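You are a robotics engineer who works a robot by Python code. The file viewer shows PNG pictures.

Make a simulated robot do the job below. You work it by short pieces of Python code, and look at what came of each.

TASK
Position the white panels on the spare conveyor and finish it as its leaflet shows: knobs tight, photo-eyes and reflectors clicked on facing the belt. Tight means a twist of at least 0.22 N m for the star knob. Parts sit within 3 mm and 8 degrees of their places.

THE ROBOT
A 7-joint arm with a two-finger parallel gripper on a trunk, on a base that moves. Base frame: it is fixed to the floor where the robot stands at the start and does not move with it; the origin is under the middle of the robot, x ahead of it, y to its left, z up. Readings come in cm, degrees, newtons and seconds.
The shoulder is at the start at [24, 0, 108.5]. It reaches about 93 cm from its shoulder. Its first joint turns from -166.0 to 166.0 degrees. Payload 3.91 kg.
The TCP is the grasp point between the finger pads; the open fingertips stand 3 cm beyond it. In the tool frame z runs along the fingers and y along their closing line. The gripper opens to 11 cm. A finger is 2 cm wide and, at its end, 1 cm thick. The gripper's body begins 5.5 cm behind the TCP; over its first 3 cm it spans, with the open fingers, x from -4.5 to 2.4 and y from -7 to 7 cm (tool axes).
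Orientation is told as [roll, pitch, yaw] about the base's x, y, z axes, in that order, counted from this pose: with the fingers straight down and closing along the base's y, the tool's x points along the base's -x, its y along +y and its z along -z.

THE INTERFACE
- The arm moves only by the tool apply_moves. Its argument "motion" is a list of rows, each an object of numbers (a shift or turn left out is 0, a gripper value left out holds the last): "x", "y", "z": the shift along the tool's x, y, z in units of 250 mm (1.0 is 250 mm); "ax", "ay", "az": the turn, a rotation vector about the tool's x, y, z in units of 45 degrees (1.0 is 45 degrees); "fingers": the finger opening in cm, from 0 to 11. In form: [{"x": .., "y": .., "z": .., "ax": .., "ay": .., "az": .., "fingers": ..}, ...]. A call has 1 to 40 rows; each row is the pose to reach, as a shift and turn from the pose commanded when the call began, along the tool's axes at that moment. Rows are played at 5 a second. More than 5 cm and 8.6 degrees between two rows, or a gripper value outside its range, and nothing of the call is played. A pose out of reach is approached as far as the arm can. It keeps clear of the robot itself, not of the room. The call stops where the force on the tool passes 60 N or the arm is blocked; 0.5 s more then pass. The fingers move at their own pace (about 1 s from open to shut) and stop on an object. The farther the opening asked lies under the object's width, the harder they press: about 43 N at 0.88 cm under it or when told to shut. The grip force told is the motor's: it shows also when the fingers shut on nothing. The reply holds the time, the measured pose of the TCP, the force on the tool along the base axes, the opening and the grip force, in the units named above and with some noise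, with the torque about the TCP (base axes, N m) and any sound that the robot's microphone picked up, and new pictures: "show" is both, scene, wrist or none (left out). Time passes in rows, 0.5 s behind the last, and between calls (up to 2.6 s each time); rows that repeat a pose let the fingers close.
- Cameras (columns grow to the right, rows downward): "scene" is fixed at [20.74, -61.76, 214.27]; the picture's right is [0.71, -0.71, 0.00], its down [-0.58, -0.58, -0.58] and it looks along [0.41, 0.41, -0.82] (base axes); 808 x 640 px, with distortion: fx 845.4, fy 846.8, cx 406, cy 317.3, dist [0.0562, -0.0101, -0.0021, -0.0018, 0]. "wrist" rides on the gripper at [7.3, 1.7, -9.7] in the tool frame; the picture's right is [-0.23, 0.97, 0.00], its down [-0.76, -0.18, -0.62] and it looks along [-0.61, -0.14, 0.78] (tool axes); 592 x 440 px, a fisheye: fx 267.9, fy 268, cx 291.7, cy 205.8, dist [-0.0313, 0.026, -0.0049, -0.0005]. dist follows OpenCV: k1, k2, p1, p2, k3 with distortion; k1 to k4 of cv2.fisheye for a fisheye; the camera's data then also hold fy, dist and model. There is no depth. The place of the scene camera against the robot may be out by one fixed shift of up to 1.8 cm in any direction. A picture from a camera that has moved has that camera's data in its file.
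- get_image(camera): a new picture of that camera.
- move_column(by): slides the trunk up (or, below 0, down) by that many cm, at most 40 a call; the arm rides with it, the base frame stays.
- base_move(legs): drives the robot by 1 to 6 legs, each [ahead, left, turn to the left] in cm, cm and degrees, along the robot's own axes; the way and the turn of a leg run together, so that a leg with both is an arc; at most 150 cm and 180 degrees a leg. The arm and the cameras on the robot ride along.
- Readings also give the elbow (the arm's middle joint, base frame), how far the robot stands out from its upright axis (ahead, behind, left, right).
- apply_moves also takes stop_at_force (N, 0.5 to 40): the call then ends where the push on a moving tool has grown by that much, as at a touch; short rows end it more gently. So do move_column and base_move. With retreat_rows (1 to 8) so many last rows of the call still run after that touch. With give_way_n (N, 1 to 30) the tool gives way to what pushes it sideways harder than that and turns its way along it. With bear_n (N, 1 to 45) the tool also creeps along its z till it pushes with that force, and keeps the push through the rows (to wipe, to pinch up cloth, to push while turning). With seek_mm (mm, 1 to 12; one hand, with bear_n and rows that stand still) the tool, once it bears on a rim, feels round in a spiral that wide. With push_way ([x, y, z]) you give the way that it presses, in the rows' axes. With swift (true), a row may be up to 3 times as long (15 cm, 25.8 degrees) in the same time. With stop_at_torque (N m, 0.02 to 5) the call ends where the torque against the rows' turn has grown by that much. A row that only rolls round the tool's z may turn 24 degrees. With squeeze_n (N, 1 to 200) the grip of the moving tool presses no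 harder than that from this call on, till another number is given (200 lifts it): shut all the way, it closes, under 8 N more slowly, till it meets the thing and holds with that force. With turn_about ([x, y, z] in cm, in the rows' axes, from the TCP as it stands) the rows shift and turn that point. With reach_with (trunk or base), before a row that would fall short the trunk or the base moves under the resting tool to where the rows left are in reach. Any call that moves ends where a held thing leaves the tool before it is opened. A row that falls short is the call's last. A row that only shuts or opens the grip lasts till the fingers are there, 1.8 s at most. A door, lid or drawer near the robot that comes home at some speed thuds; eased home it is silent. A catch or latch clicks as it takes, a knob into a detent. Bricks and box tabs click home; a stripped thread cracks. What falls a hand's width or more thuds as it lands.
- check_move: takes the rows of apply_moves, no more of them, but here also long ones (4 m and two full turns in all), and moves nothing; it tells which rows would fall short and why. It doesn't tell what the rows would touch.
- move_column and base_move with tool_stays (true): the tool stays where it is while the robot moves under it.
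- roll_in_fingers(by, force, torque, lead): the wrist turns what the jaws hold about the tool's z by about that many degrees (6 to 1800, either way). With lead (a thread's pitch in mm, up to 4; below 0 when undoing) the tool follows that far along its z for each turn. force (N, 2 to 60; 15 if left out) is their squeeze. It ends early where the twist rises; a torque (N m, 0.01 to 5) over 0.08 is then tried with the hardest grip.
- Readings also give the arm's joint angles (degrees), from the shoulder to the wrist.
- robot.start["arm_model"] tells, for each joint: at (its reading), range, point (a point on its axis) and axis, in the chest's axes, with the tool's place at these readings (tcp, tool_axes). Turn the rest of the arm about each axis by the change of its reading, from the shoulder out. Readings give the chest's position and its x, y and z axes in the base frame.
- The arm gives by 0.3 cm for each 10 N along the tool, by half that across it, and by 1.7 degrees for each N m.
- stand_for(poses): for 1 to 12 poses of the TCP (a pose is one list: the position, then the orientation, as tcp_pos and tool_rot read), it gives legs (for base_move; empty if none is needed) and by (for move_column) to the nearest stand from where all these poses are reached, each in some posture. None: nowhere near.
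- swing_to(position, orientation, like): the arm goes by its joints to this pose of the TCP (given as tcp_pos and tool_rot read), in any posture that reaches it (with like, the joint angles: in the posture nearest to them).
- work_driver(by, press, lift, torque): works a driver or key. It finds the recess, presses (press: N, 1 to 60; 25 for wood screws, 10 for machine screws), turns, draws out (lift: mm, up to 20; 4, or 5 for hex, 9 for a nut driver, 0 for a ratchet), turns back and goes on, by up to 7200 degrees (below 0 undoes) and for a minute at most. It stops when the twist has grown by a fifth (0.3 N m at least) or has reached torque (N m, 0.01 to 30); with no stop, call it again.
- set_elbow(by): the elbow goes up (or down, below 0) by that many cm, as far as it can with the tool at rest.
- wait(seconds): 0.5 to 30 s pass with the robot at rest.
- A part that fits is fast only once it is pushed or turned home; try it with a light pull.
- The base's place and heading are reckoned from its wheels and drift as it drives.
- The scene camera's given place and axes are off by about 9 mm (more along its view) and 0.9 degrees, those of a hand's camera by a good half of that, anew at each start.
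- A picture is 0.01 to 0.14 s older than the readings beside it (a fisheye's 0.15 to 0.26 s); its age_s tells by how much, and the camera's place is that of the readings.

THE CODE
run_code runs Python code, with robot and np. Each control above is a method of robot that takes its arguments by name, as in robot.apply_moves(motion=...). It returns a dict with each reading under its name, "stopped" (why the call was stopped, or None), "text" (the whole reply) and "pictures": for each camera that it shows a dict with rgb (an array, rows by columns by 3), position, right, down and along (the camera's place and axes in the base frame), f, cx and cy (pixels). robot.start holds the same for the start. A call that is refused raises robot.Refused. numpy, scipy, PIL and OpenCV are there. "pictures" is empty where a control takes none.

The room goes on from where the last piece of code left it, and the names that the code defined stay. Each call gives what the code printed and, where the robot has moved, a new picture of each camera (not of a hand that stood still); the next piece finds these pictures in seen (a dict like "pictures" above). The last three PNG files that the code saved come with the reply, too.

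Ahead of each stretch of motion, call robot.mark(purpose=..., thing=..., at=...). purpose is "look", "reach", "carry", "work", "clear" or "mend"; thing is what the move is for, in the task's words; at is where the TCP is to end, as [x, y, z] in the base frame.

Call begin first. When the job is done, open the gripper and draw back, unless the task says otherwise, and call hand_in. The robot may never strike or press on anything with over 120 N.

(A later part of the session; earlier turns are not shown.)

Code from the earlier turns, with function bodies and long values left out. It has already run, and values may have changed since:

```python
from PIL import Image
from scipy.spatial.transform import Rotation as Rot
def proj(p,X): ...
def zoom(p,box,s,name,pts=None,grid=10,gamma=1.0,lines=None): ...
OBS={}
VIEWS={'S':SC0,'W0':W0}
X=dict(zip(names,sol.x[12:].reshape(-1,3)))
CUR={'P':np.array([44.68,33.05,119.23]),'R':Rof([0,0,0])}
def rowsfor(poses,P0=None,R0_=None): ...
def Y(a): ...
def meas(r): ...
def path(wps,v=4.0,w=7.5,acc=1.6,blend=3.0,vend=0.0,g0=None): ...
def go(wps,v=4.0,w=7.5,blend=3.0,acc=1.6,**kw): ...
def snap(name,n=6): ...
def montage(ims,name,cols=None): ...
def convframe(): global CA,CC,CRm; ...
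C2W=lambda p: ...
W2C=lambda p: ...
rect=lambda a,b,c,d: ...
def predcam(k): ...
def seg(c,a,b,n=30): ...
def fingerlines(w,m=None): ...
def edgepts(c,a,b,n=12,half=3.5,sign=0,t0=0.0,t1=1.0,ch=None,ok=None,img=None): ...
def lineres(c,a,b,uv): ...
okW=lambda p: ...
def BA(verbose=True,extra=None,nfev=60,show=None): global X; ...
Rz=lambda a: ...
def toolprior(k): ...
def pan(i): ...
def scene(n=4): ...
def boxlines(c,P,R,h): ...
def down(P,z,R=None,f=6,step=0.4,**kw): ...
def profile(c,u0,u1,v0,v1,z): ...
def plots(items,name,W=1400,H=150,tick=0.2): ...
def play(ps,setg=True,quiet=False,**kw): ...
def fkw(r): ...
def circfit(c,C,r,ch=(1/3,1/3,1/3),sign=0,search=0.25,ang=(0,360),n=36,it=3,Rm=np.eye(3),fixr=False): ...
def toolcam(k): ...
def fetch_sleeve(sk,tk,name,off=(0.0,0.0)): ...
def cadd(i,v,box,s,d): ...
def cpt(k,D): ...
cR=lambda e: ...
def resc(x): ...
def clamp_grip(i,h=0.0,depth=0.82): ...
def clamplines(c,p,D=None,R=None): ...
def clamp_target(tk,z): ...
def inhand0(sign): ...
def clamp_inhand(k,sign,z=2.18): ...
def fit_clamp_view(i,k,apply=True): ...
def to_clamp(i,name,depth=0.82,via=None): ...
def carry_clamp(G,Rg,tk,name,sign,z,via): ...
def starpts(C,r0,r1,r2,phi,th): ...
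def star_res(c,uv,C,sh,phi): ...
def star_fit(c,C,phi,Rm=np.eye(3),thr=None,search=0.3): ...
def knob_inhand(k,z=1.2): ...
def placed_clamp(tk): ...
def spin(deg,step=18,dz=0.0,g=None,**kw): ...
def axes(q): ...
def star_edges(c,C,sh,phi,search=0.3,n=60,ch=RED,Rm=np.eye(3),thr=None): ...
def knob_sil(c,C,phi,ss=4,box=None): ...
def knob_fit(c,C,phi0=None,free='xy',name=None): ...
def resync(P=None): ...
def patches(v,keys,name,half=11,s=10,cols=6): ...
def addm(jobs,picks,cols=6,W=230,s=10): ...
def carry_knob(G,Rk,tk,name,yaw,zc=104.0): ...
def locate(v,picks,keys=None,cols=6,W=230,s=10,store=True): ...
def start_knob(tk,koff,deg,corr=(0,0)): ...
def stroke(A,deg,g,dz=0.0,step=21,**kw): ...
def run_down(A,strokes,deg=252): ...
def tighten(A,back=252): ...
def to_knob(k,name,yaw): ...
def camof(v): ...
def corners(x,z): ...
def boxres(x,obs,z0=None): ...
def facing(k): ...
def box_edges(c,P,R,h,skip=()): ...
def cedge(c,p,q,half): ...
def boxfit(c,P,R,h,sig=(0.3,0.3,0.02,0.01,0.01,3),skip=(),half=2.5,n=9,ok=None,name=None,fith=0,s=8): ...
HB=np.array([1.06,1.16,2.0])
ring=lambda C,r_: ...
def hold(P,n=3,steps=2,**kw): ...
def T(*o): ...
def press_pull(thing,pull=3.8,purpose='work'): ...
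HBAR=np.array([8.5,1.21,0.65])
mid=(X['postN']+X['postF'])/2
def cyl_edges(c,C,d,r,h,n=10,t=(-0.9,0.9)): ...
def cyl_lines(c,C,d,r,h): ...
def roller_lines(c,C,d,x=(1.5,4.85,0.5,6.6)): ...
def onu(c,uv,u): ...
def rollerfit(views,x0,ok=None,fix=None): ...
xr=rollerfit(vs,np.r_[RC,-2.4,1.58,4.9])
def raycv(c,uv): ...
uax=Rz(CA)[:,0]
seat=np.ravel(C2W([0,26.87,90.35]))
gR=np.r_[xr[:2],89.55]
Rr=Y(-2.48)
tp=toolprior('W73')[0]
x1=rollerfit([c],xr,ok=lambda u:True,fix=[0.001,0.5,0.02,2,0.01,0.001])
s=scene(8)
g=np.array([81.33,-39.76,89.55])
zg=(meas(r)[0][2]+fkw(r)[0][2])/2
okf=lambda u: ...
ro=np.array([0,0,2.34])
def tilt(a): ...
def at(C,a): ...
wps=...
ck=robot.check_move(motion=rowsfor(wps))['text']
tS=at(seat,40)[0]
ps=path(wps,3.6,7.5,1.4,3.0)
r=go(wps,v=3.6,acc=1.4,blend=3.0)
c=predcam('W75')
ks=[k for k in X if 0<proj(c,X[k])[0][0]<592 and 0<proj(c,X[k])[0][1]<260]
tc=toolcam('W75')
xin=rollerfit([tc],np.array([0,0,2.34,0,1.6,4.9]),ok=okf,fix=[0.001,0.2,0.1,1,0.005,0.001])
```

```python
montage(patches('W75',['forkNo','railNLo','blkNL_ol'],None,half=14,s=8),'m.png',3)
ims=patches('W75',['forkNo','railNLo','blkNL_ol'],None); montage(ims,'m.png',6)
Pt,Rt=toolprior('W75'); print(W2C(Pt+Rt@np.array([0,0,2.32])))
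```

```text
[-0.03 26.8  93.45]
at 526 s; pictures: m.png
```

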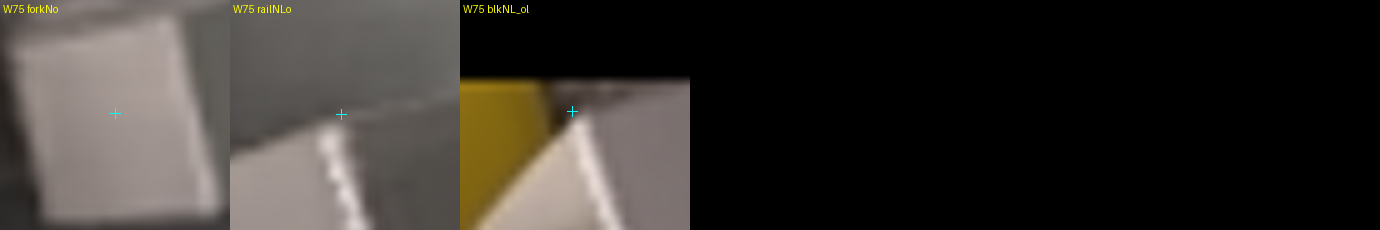

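```python
Pt,Rt=locate('W75',dict(forkNo=(112,123),railNLo=(332,122),blkNL_ol=(578,118)),store=False)
Cw=np.ravel(W2C(Pt+Rt@np.array([0,0,2.32]))); print(Cw)
cor=Rz(CA)@np.array([0.0-Cw[0],26.87-Cw[1],0]); print(cor); assert np.abs(cor).max()<0.3
zt=CUR['P'][2]-(Cw[2]-90.35)-0.4
r=down(CUR['P'][:2]+cor[:2]*0.9,zt,f=6,step=0.35); print(r.get('heard')); snap('W76')
Pt,Rt=toolprior('W76'); print(W2C(Pt+Rt@np.array([0,0,2.32])))
c=predcam('W76'); zoom(c,(200,0,400,250),4,'a.png',gamma=0.8)
s=scene(8); zoom(s,(220,195,320,280),10,'z.png',gamma=0.8,lines=roller_lines(s,seat,uax,(1.6,4.9,0.5,6.6)))
```

```text
located [75.69 29.76 95.22] [-40.08  -0.04  -2.45] shift [-0.03  0.02 -0.01 -0.04  0.04 -0.01] rms px 0.3351100463783831
[-0.07 26.83 93.44]
[0.07 0.03 0.  ]
t 528.6 tcp [75.85, 29.8, 92.17] rot [-40.0, 0.0, -2.2] F [0.2, -0.2, -1.9] M [-0.03, -0.01, 0.04] w 3.06 ff 43.3 q [-86.5, 81.0, 81.8, 80.9, -120.1, -100.8, 2.6] elb [41.14, 35.19, 104.42] col [-61.0, 7.3] STOP stopped in row 10: the force on the tool changed by as much as was asked; the commanded pose now lies on the row's line, as far along as the tool got | joints allow a turn about the tool's z of: [170.0, -200.0] | stopped in row 10: the force on the tool changed by as much as was asked; the commanded pose now lies on the row's line, as far along as the tool got
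   read-cmd [ 0.02 -0.04 -0.01] fk-cmd [-0.01 -0.05  0.01] rot [ 0.   -0.    0.26] [-0.08  0.02  0.22]
None
[ 0.07 26.88 90.37]
at 529 s; pictures: scene, wrist, a.png, z.png
```

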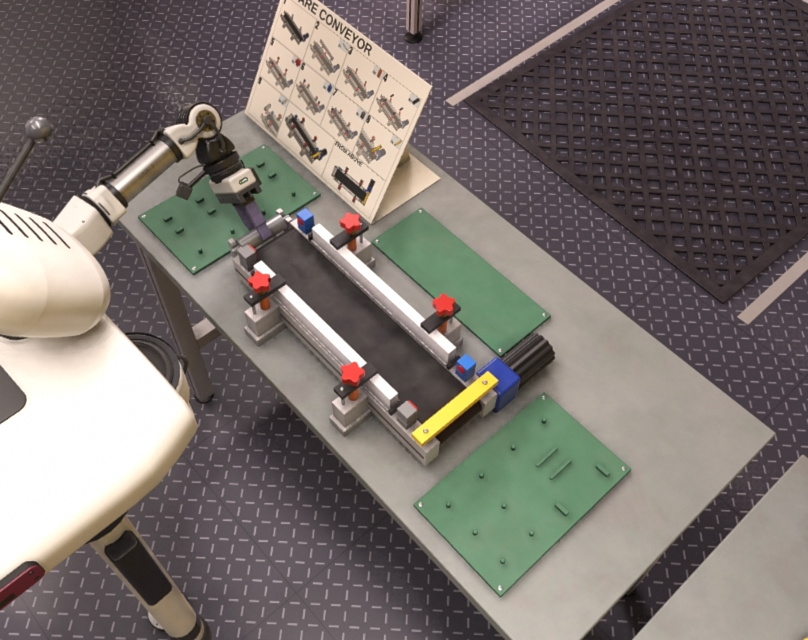

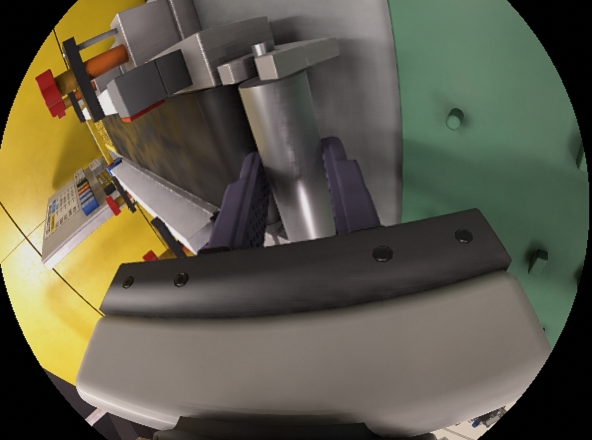

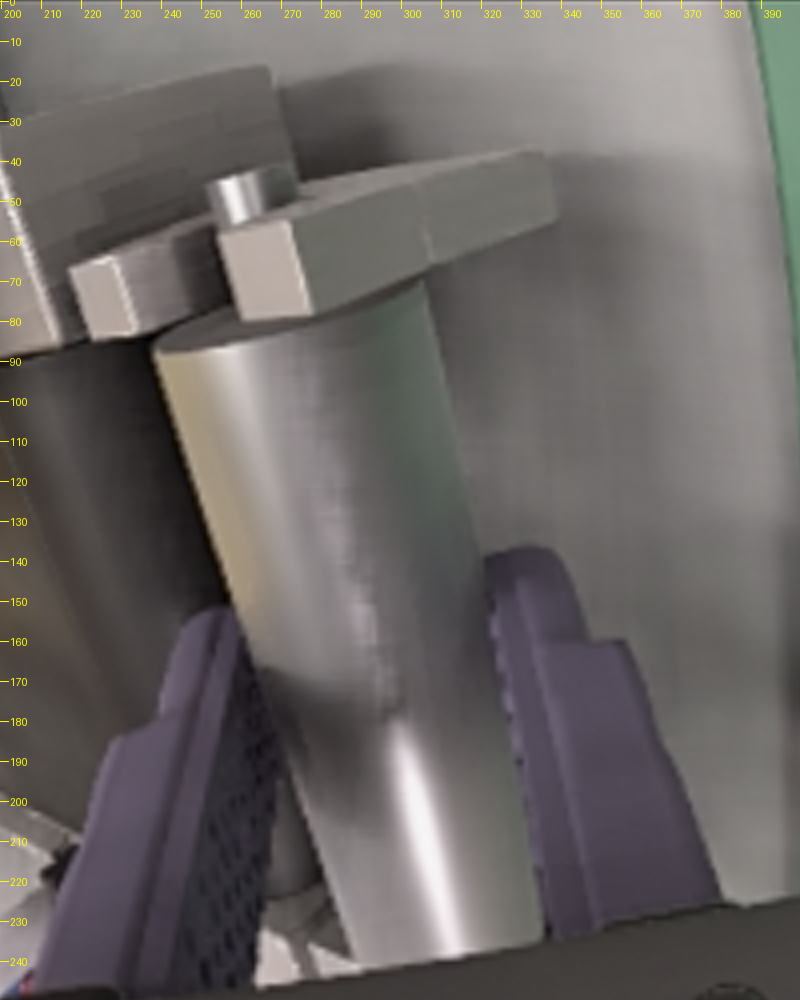

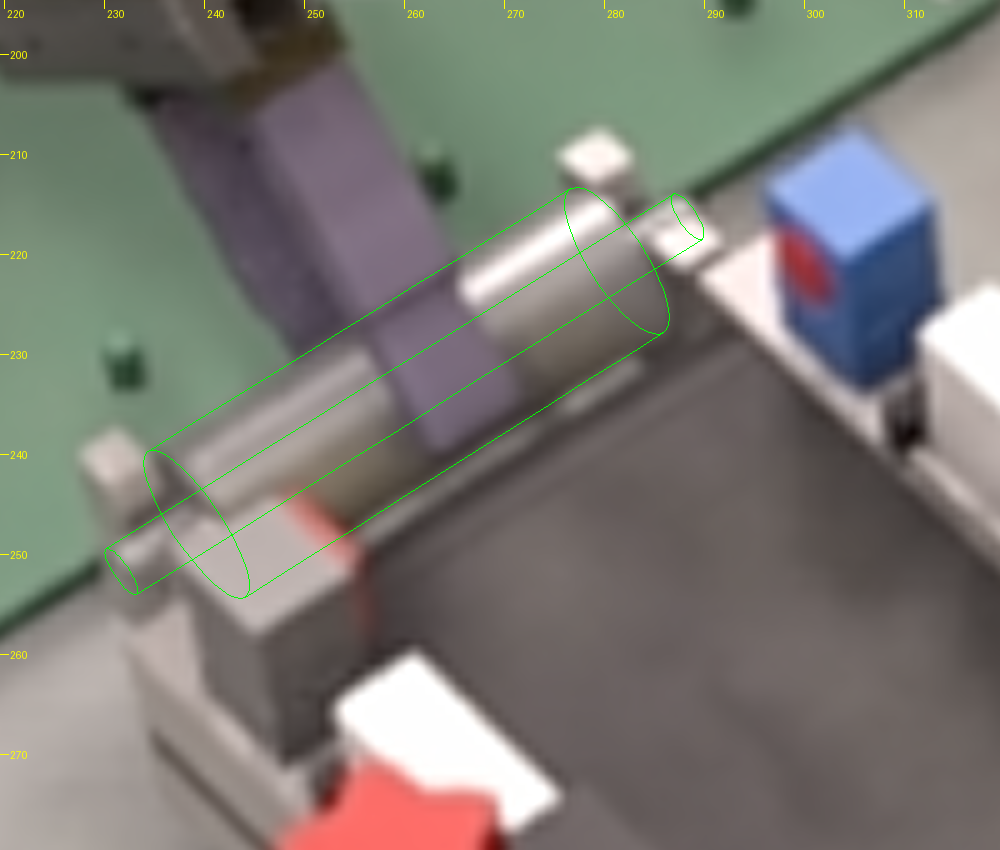

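```python
Pe=np.array([68.0,40.0,112.0])
robot.mark(purpose='clear',thing='roller',at=[float(v) for v in Pe])
r=play([(CUR['P'],CUR['R'],3.8)]); print(r.get('heard'))
Rt=CUR['R']; P0=CUR['P'].copy()
wps=[(P0-Rt[:,2]*4.0,Rt,3.8),(P0-Rt[:,2]*8.0+[0,0,1],Rt,6.0),(Pe,tilt(25),9.0)]
ck=robot.check_move(motion=rowsfor(wps))['text']; print(ck); assert 'every row' in ck
r=go(wps,v=3.2,acc=1.2,blend=2.0); print(r.get('heard')); snap('W77')
s=scene(12); zoom(s,(220,190,520,475),4,'z.png',gamma=0.9,grid=50)
zoom(VIEWS['W77'],(60,20,360,260),4,'a.png',gamma=0.8,grid=50)
```

```text
t 529.3 tcp [75.7, 29.84, 92.12] rot [-40.0, 0.0, -2.2] F [0.3, 0.8, 0.7] M [0.0, -0.03, -0.01] w 3.77 ff 0.0 q [-86.6, 81.0, 81.8, 80.9, -120.1, -100.8, 2.7] elb [41.14, 35.19, 104.42] col [-61.0, 7.3] STOP None | mean force: [0.01, -0.4, -0.77] | joints allow a turn about the tool's z of: [170.0, -200.0]
   read-cmd [-0.13  0.   -0.06] fk-cmd [-0.06  0.02  0.02] rot [ 0.   -0.    0.26] [-0.09 -0.05  0.24]
None
every row is in reach
t 531.9 tcp [67.81, 39.98, 111.9] rot [-24.9, -0.1, -2.1] F [0.4, 0.1, -0.1] M [0.02, 0.0, 0.01] w 8.92 ff 0.1 q [-94.4, 108.3, 81.3, 72.2, -130.2, -110.8, 13.5] elb [36.41, 34.33, 121.33] col [-61.0, 7.3] STOP None | joints allow a turn about the tool's z of: [160.0, -30.0]
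   read-cmd [-0.19 -0.02 -0.1 ] fk-cmd [-0.07 -0.   -0.01] rot [ 0.1  -0.1   0.36] [ 0.04 -0.19  0.38]
None
at 532 s; pictures: scene, wrist, z.png, a.png
```

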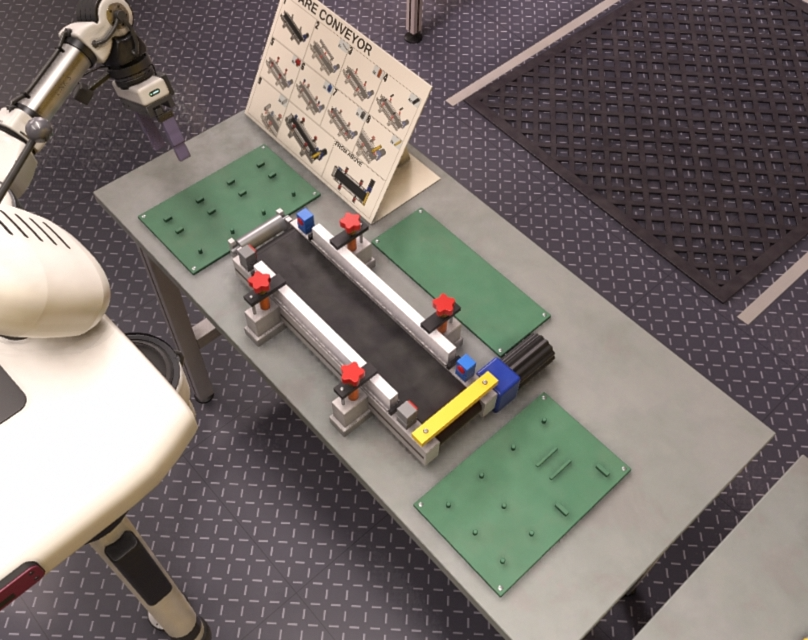

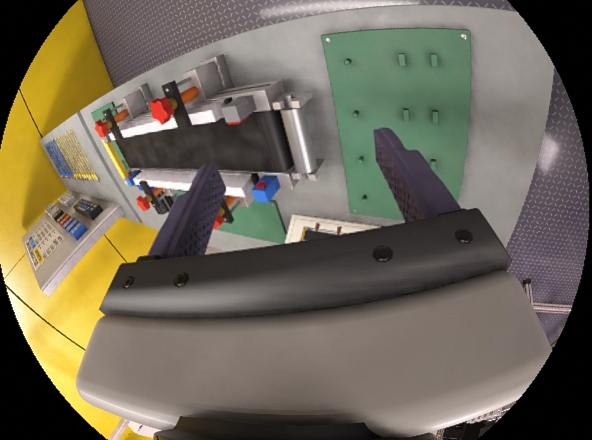

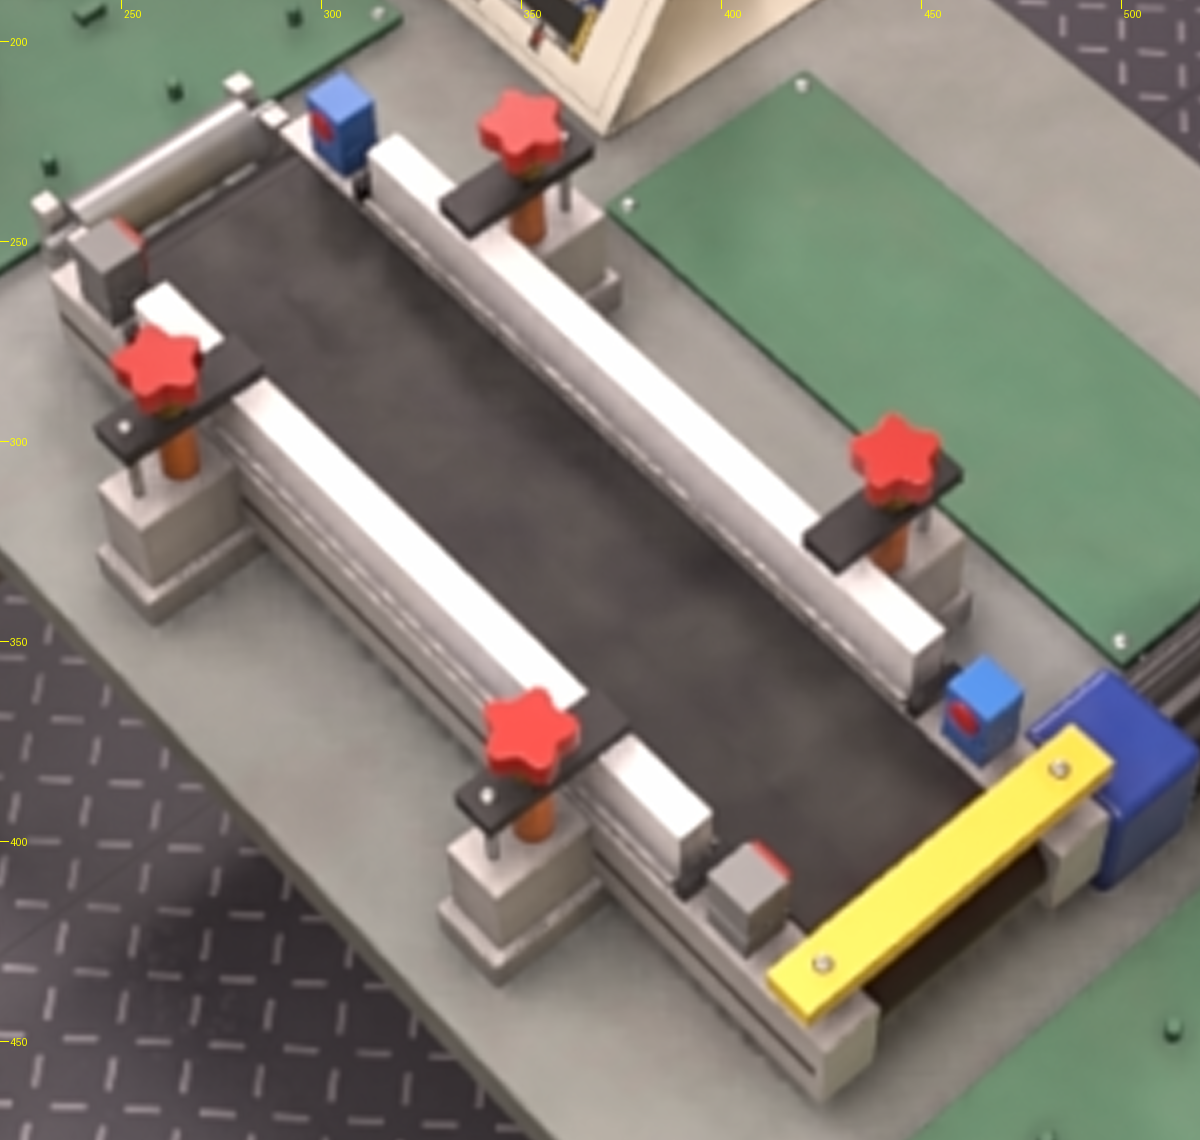

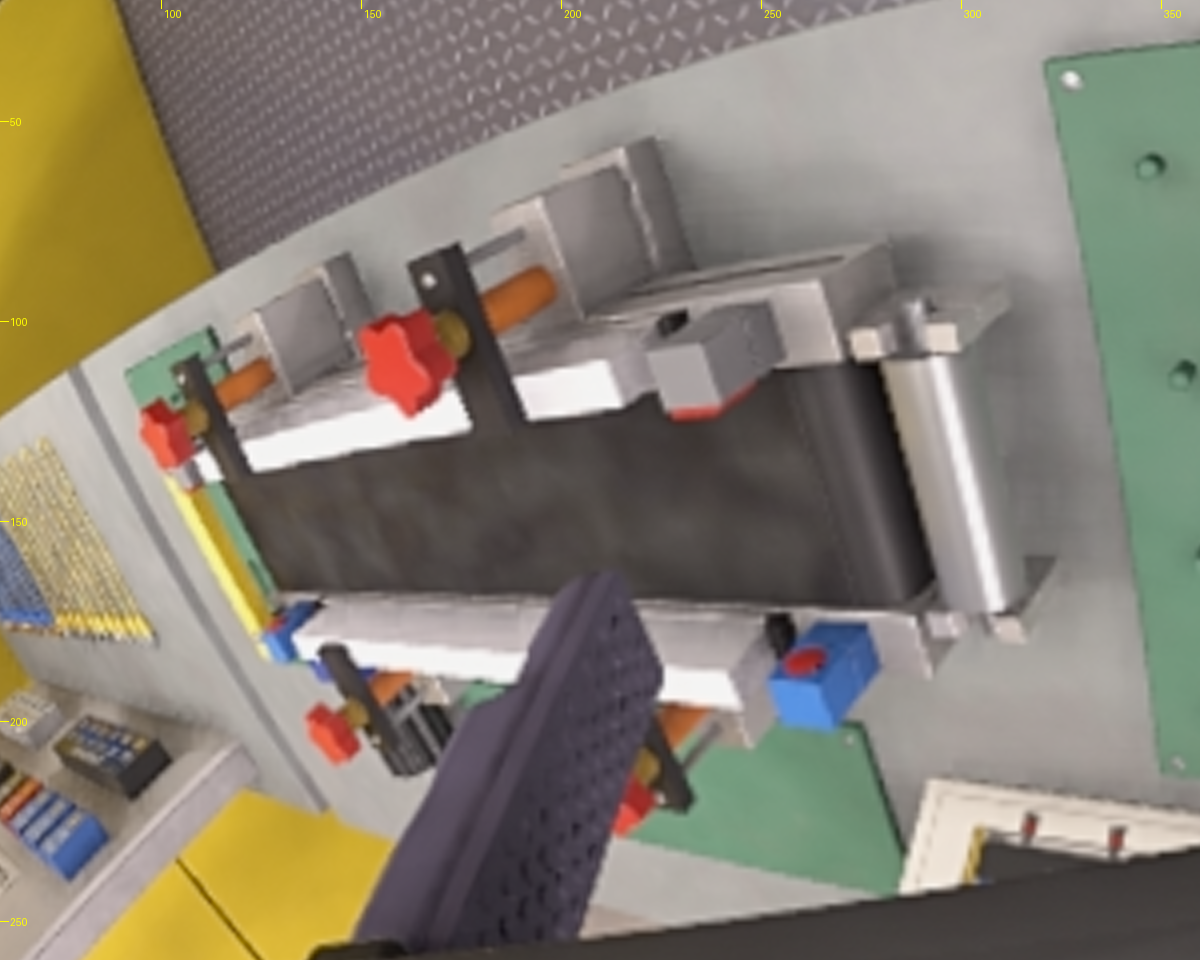

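```python
s=scene(12); L=[]
for k in ['pegFL','pegFR','pegNL','pegNR']:
    P=np.r_[X[k][:2],93.8]; p_,R_,h_=boxfit(s,P,Rz(CA),HB,sig=(0.3,0.3,0.03,0.05,0.05,5),half=1.5); print(k,'off',p_-P)
    L+=boxlines(s,P,Rz(CA),HB)
L+=roller_lines(s,seat,uax,(1.6,4.9,0.5,6.6))+boxlines(s,np.r_[mid[:2],94.0],Rz(-2.4),HBAR)
for sg in(-1,1): L+=boxlines(s,np.ravel(C2W([sg*6.55,0,93.65])),Rz(CA),[0.9,18,1.8])
for k in ['studFL','studFR','studNL','studNR']: print(k,knob_fit(s,np.r_[X[k][:2],99.55],free='z'))
zoom(s,(220,190,520,475),4,'z.png',gamma=0.9,grid=50,lines=L)
c=predcam('W77'); zoom(c,(205,80,335,215),8,'a.png',gamma=0.8,lines=roller_lines(c,seat,uax,(1.6,4.9,0.5,6.6))+boxlines(c,np.r_[X['pegNL'][:2],93.8],Rz(CA),HB)+boxlines(c,np.r_[X['pegFL'][:2],93.8],Rz(CA),HB))
d=np.abs(np.asarray(s['rgb'],float)-np.asarray(VIEWS['S']['rgb'],float)).mean(2)
Image.fromarray(np.clip(d*4,0,255).astype(np.uint8)).save('d.png')
```

```text
boxfit [82.09 22.45 93.8 ] rot [ 0. -0. -0.] h [1.06 1.16 2.  ] n 81 med px 0.06050410487375681
pegFL off [0.06 0.07 0.  ]
boxfit [ 80.23 -19.98  93.8 ] rot [-0.   -0.   -0.01] h [1.06 1.16 2.  ] n 81 med px 0.11057182234630047
pegFR off [ 0.02 -0.02  0.  ]
boxfit [68.9  22.97 93.8 ] rot [0.   0.   0.49] h [1.06 1.16 2.  ] n 81 med px 0.11036355505645427
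pegNL off [0.06 0.04 0.  ]
boxfit [ 67.03 -19.41  93.8 ] rot [-0.    0.    0.96] h [1.06 1.16 2.  ] n 81 med px 0.0652993568555231
pegNR off [-0.   -0.01  0.  ]
studFL (array([85.04, 13.01, 99.66]), np.float64(65.71646562771643), np.float64(3.2))
studFR (array([ 84.03, -10.97,  99.53]), np.float64(47.55261207345737), np.float64(4.4))
studNL (array([65.05, 13.85, 99.63]), np.float64(63.50502556152018), np.float64(5.0))
studNR (array([ 64.03, -10.1 ,  99.49]), np.float64(33.44798282182644), np.float64(8.1))
at 532 s; pictures: z.png, a.png, d.png
```

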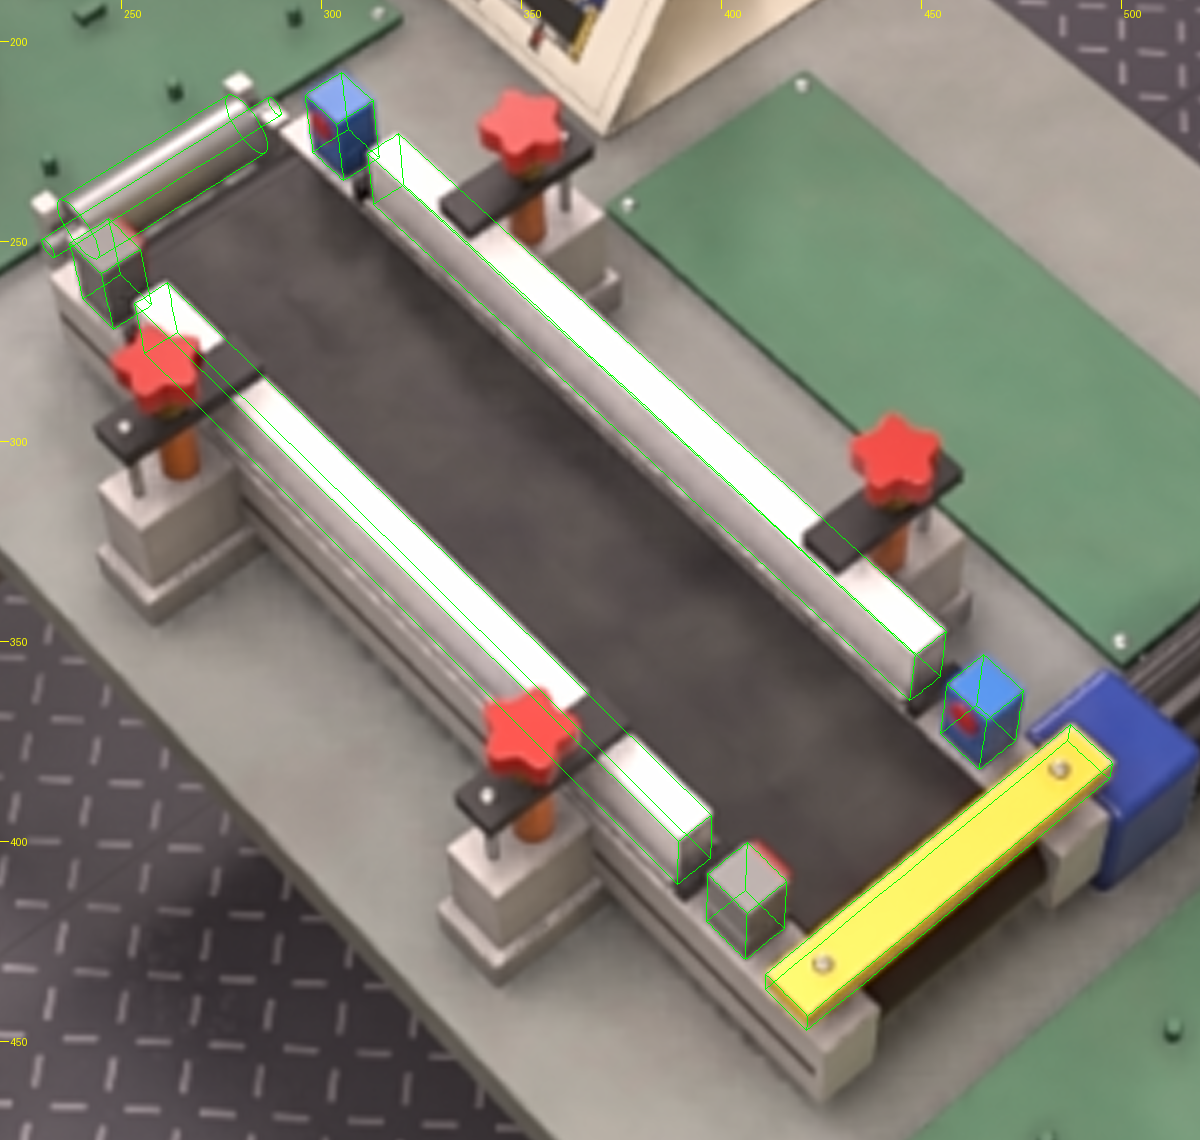

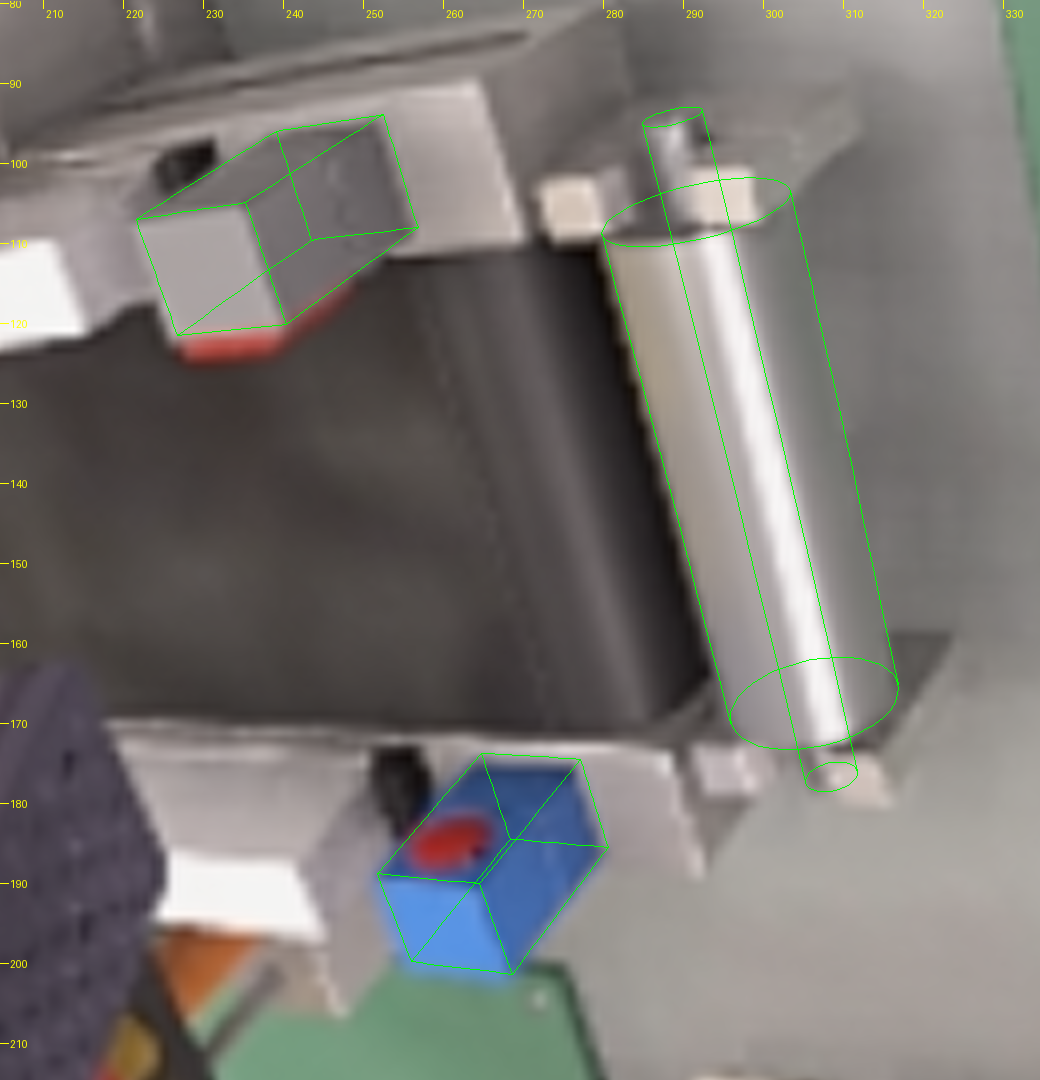

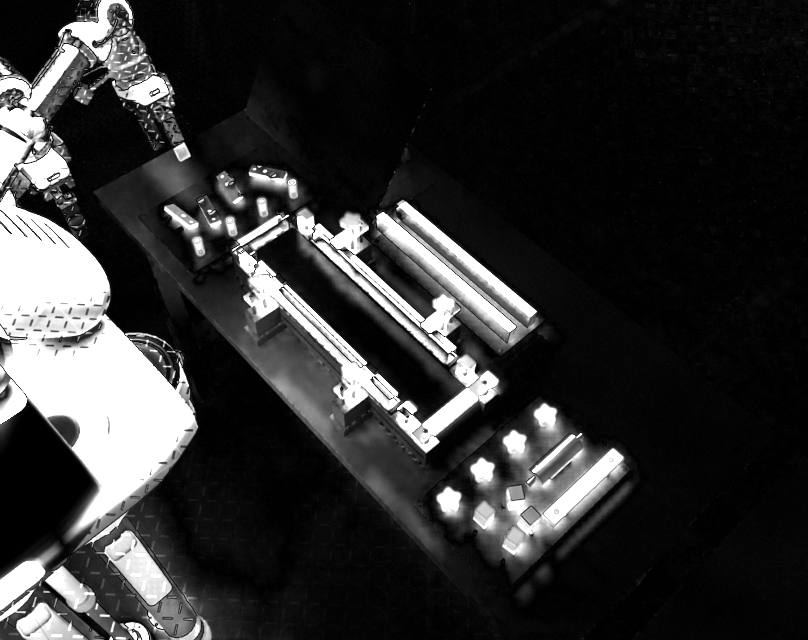

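Request:
hand_in()

```text
Handed in.
```

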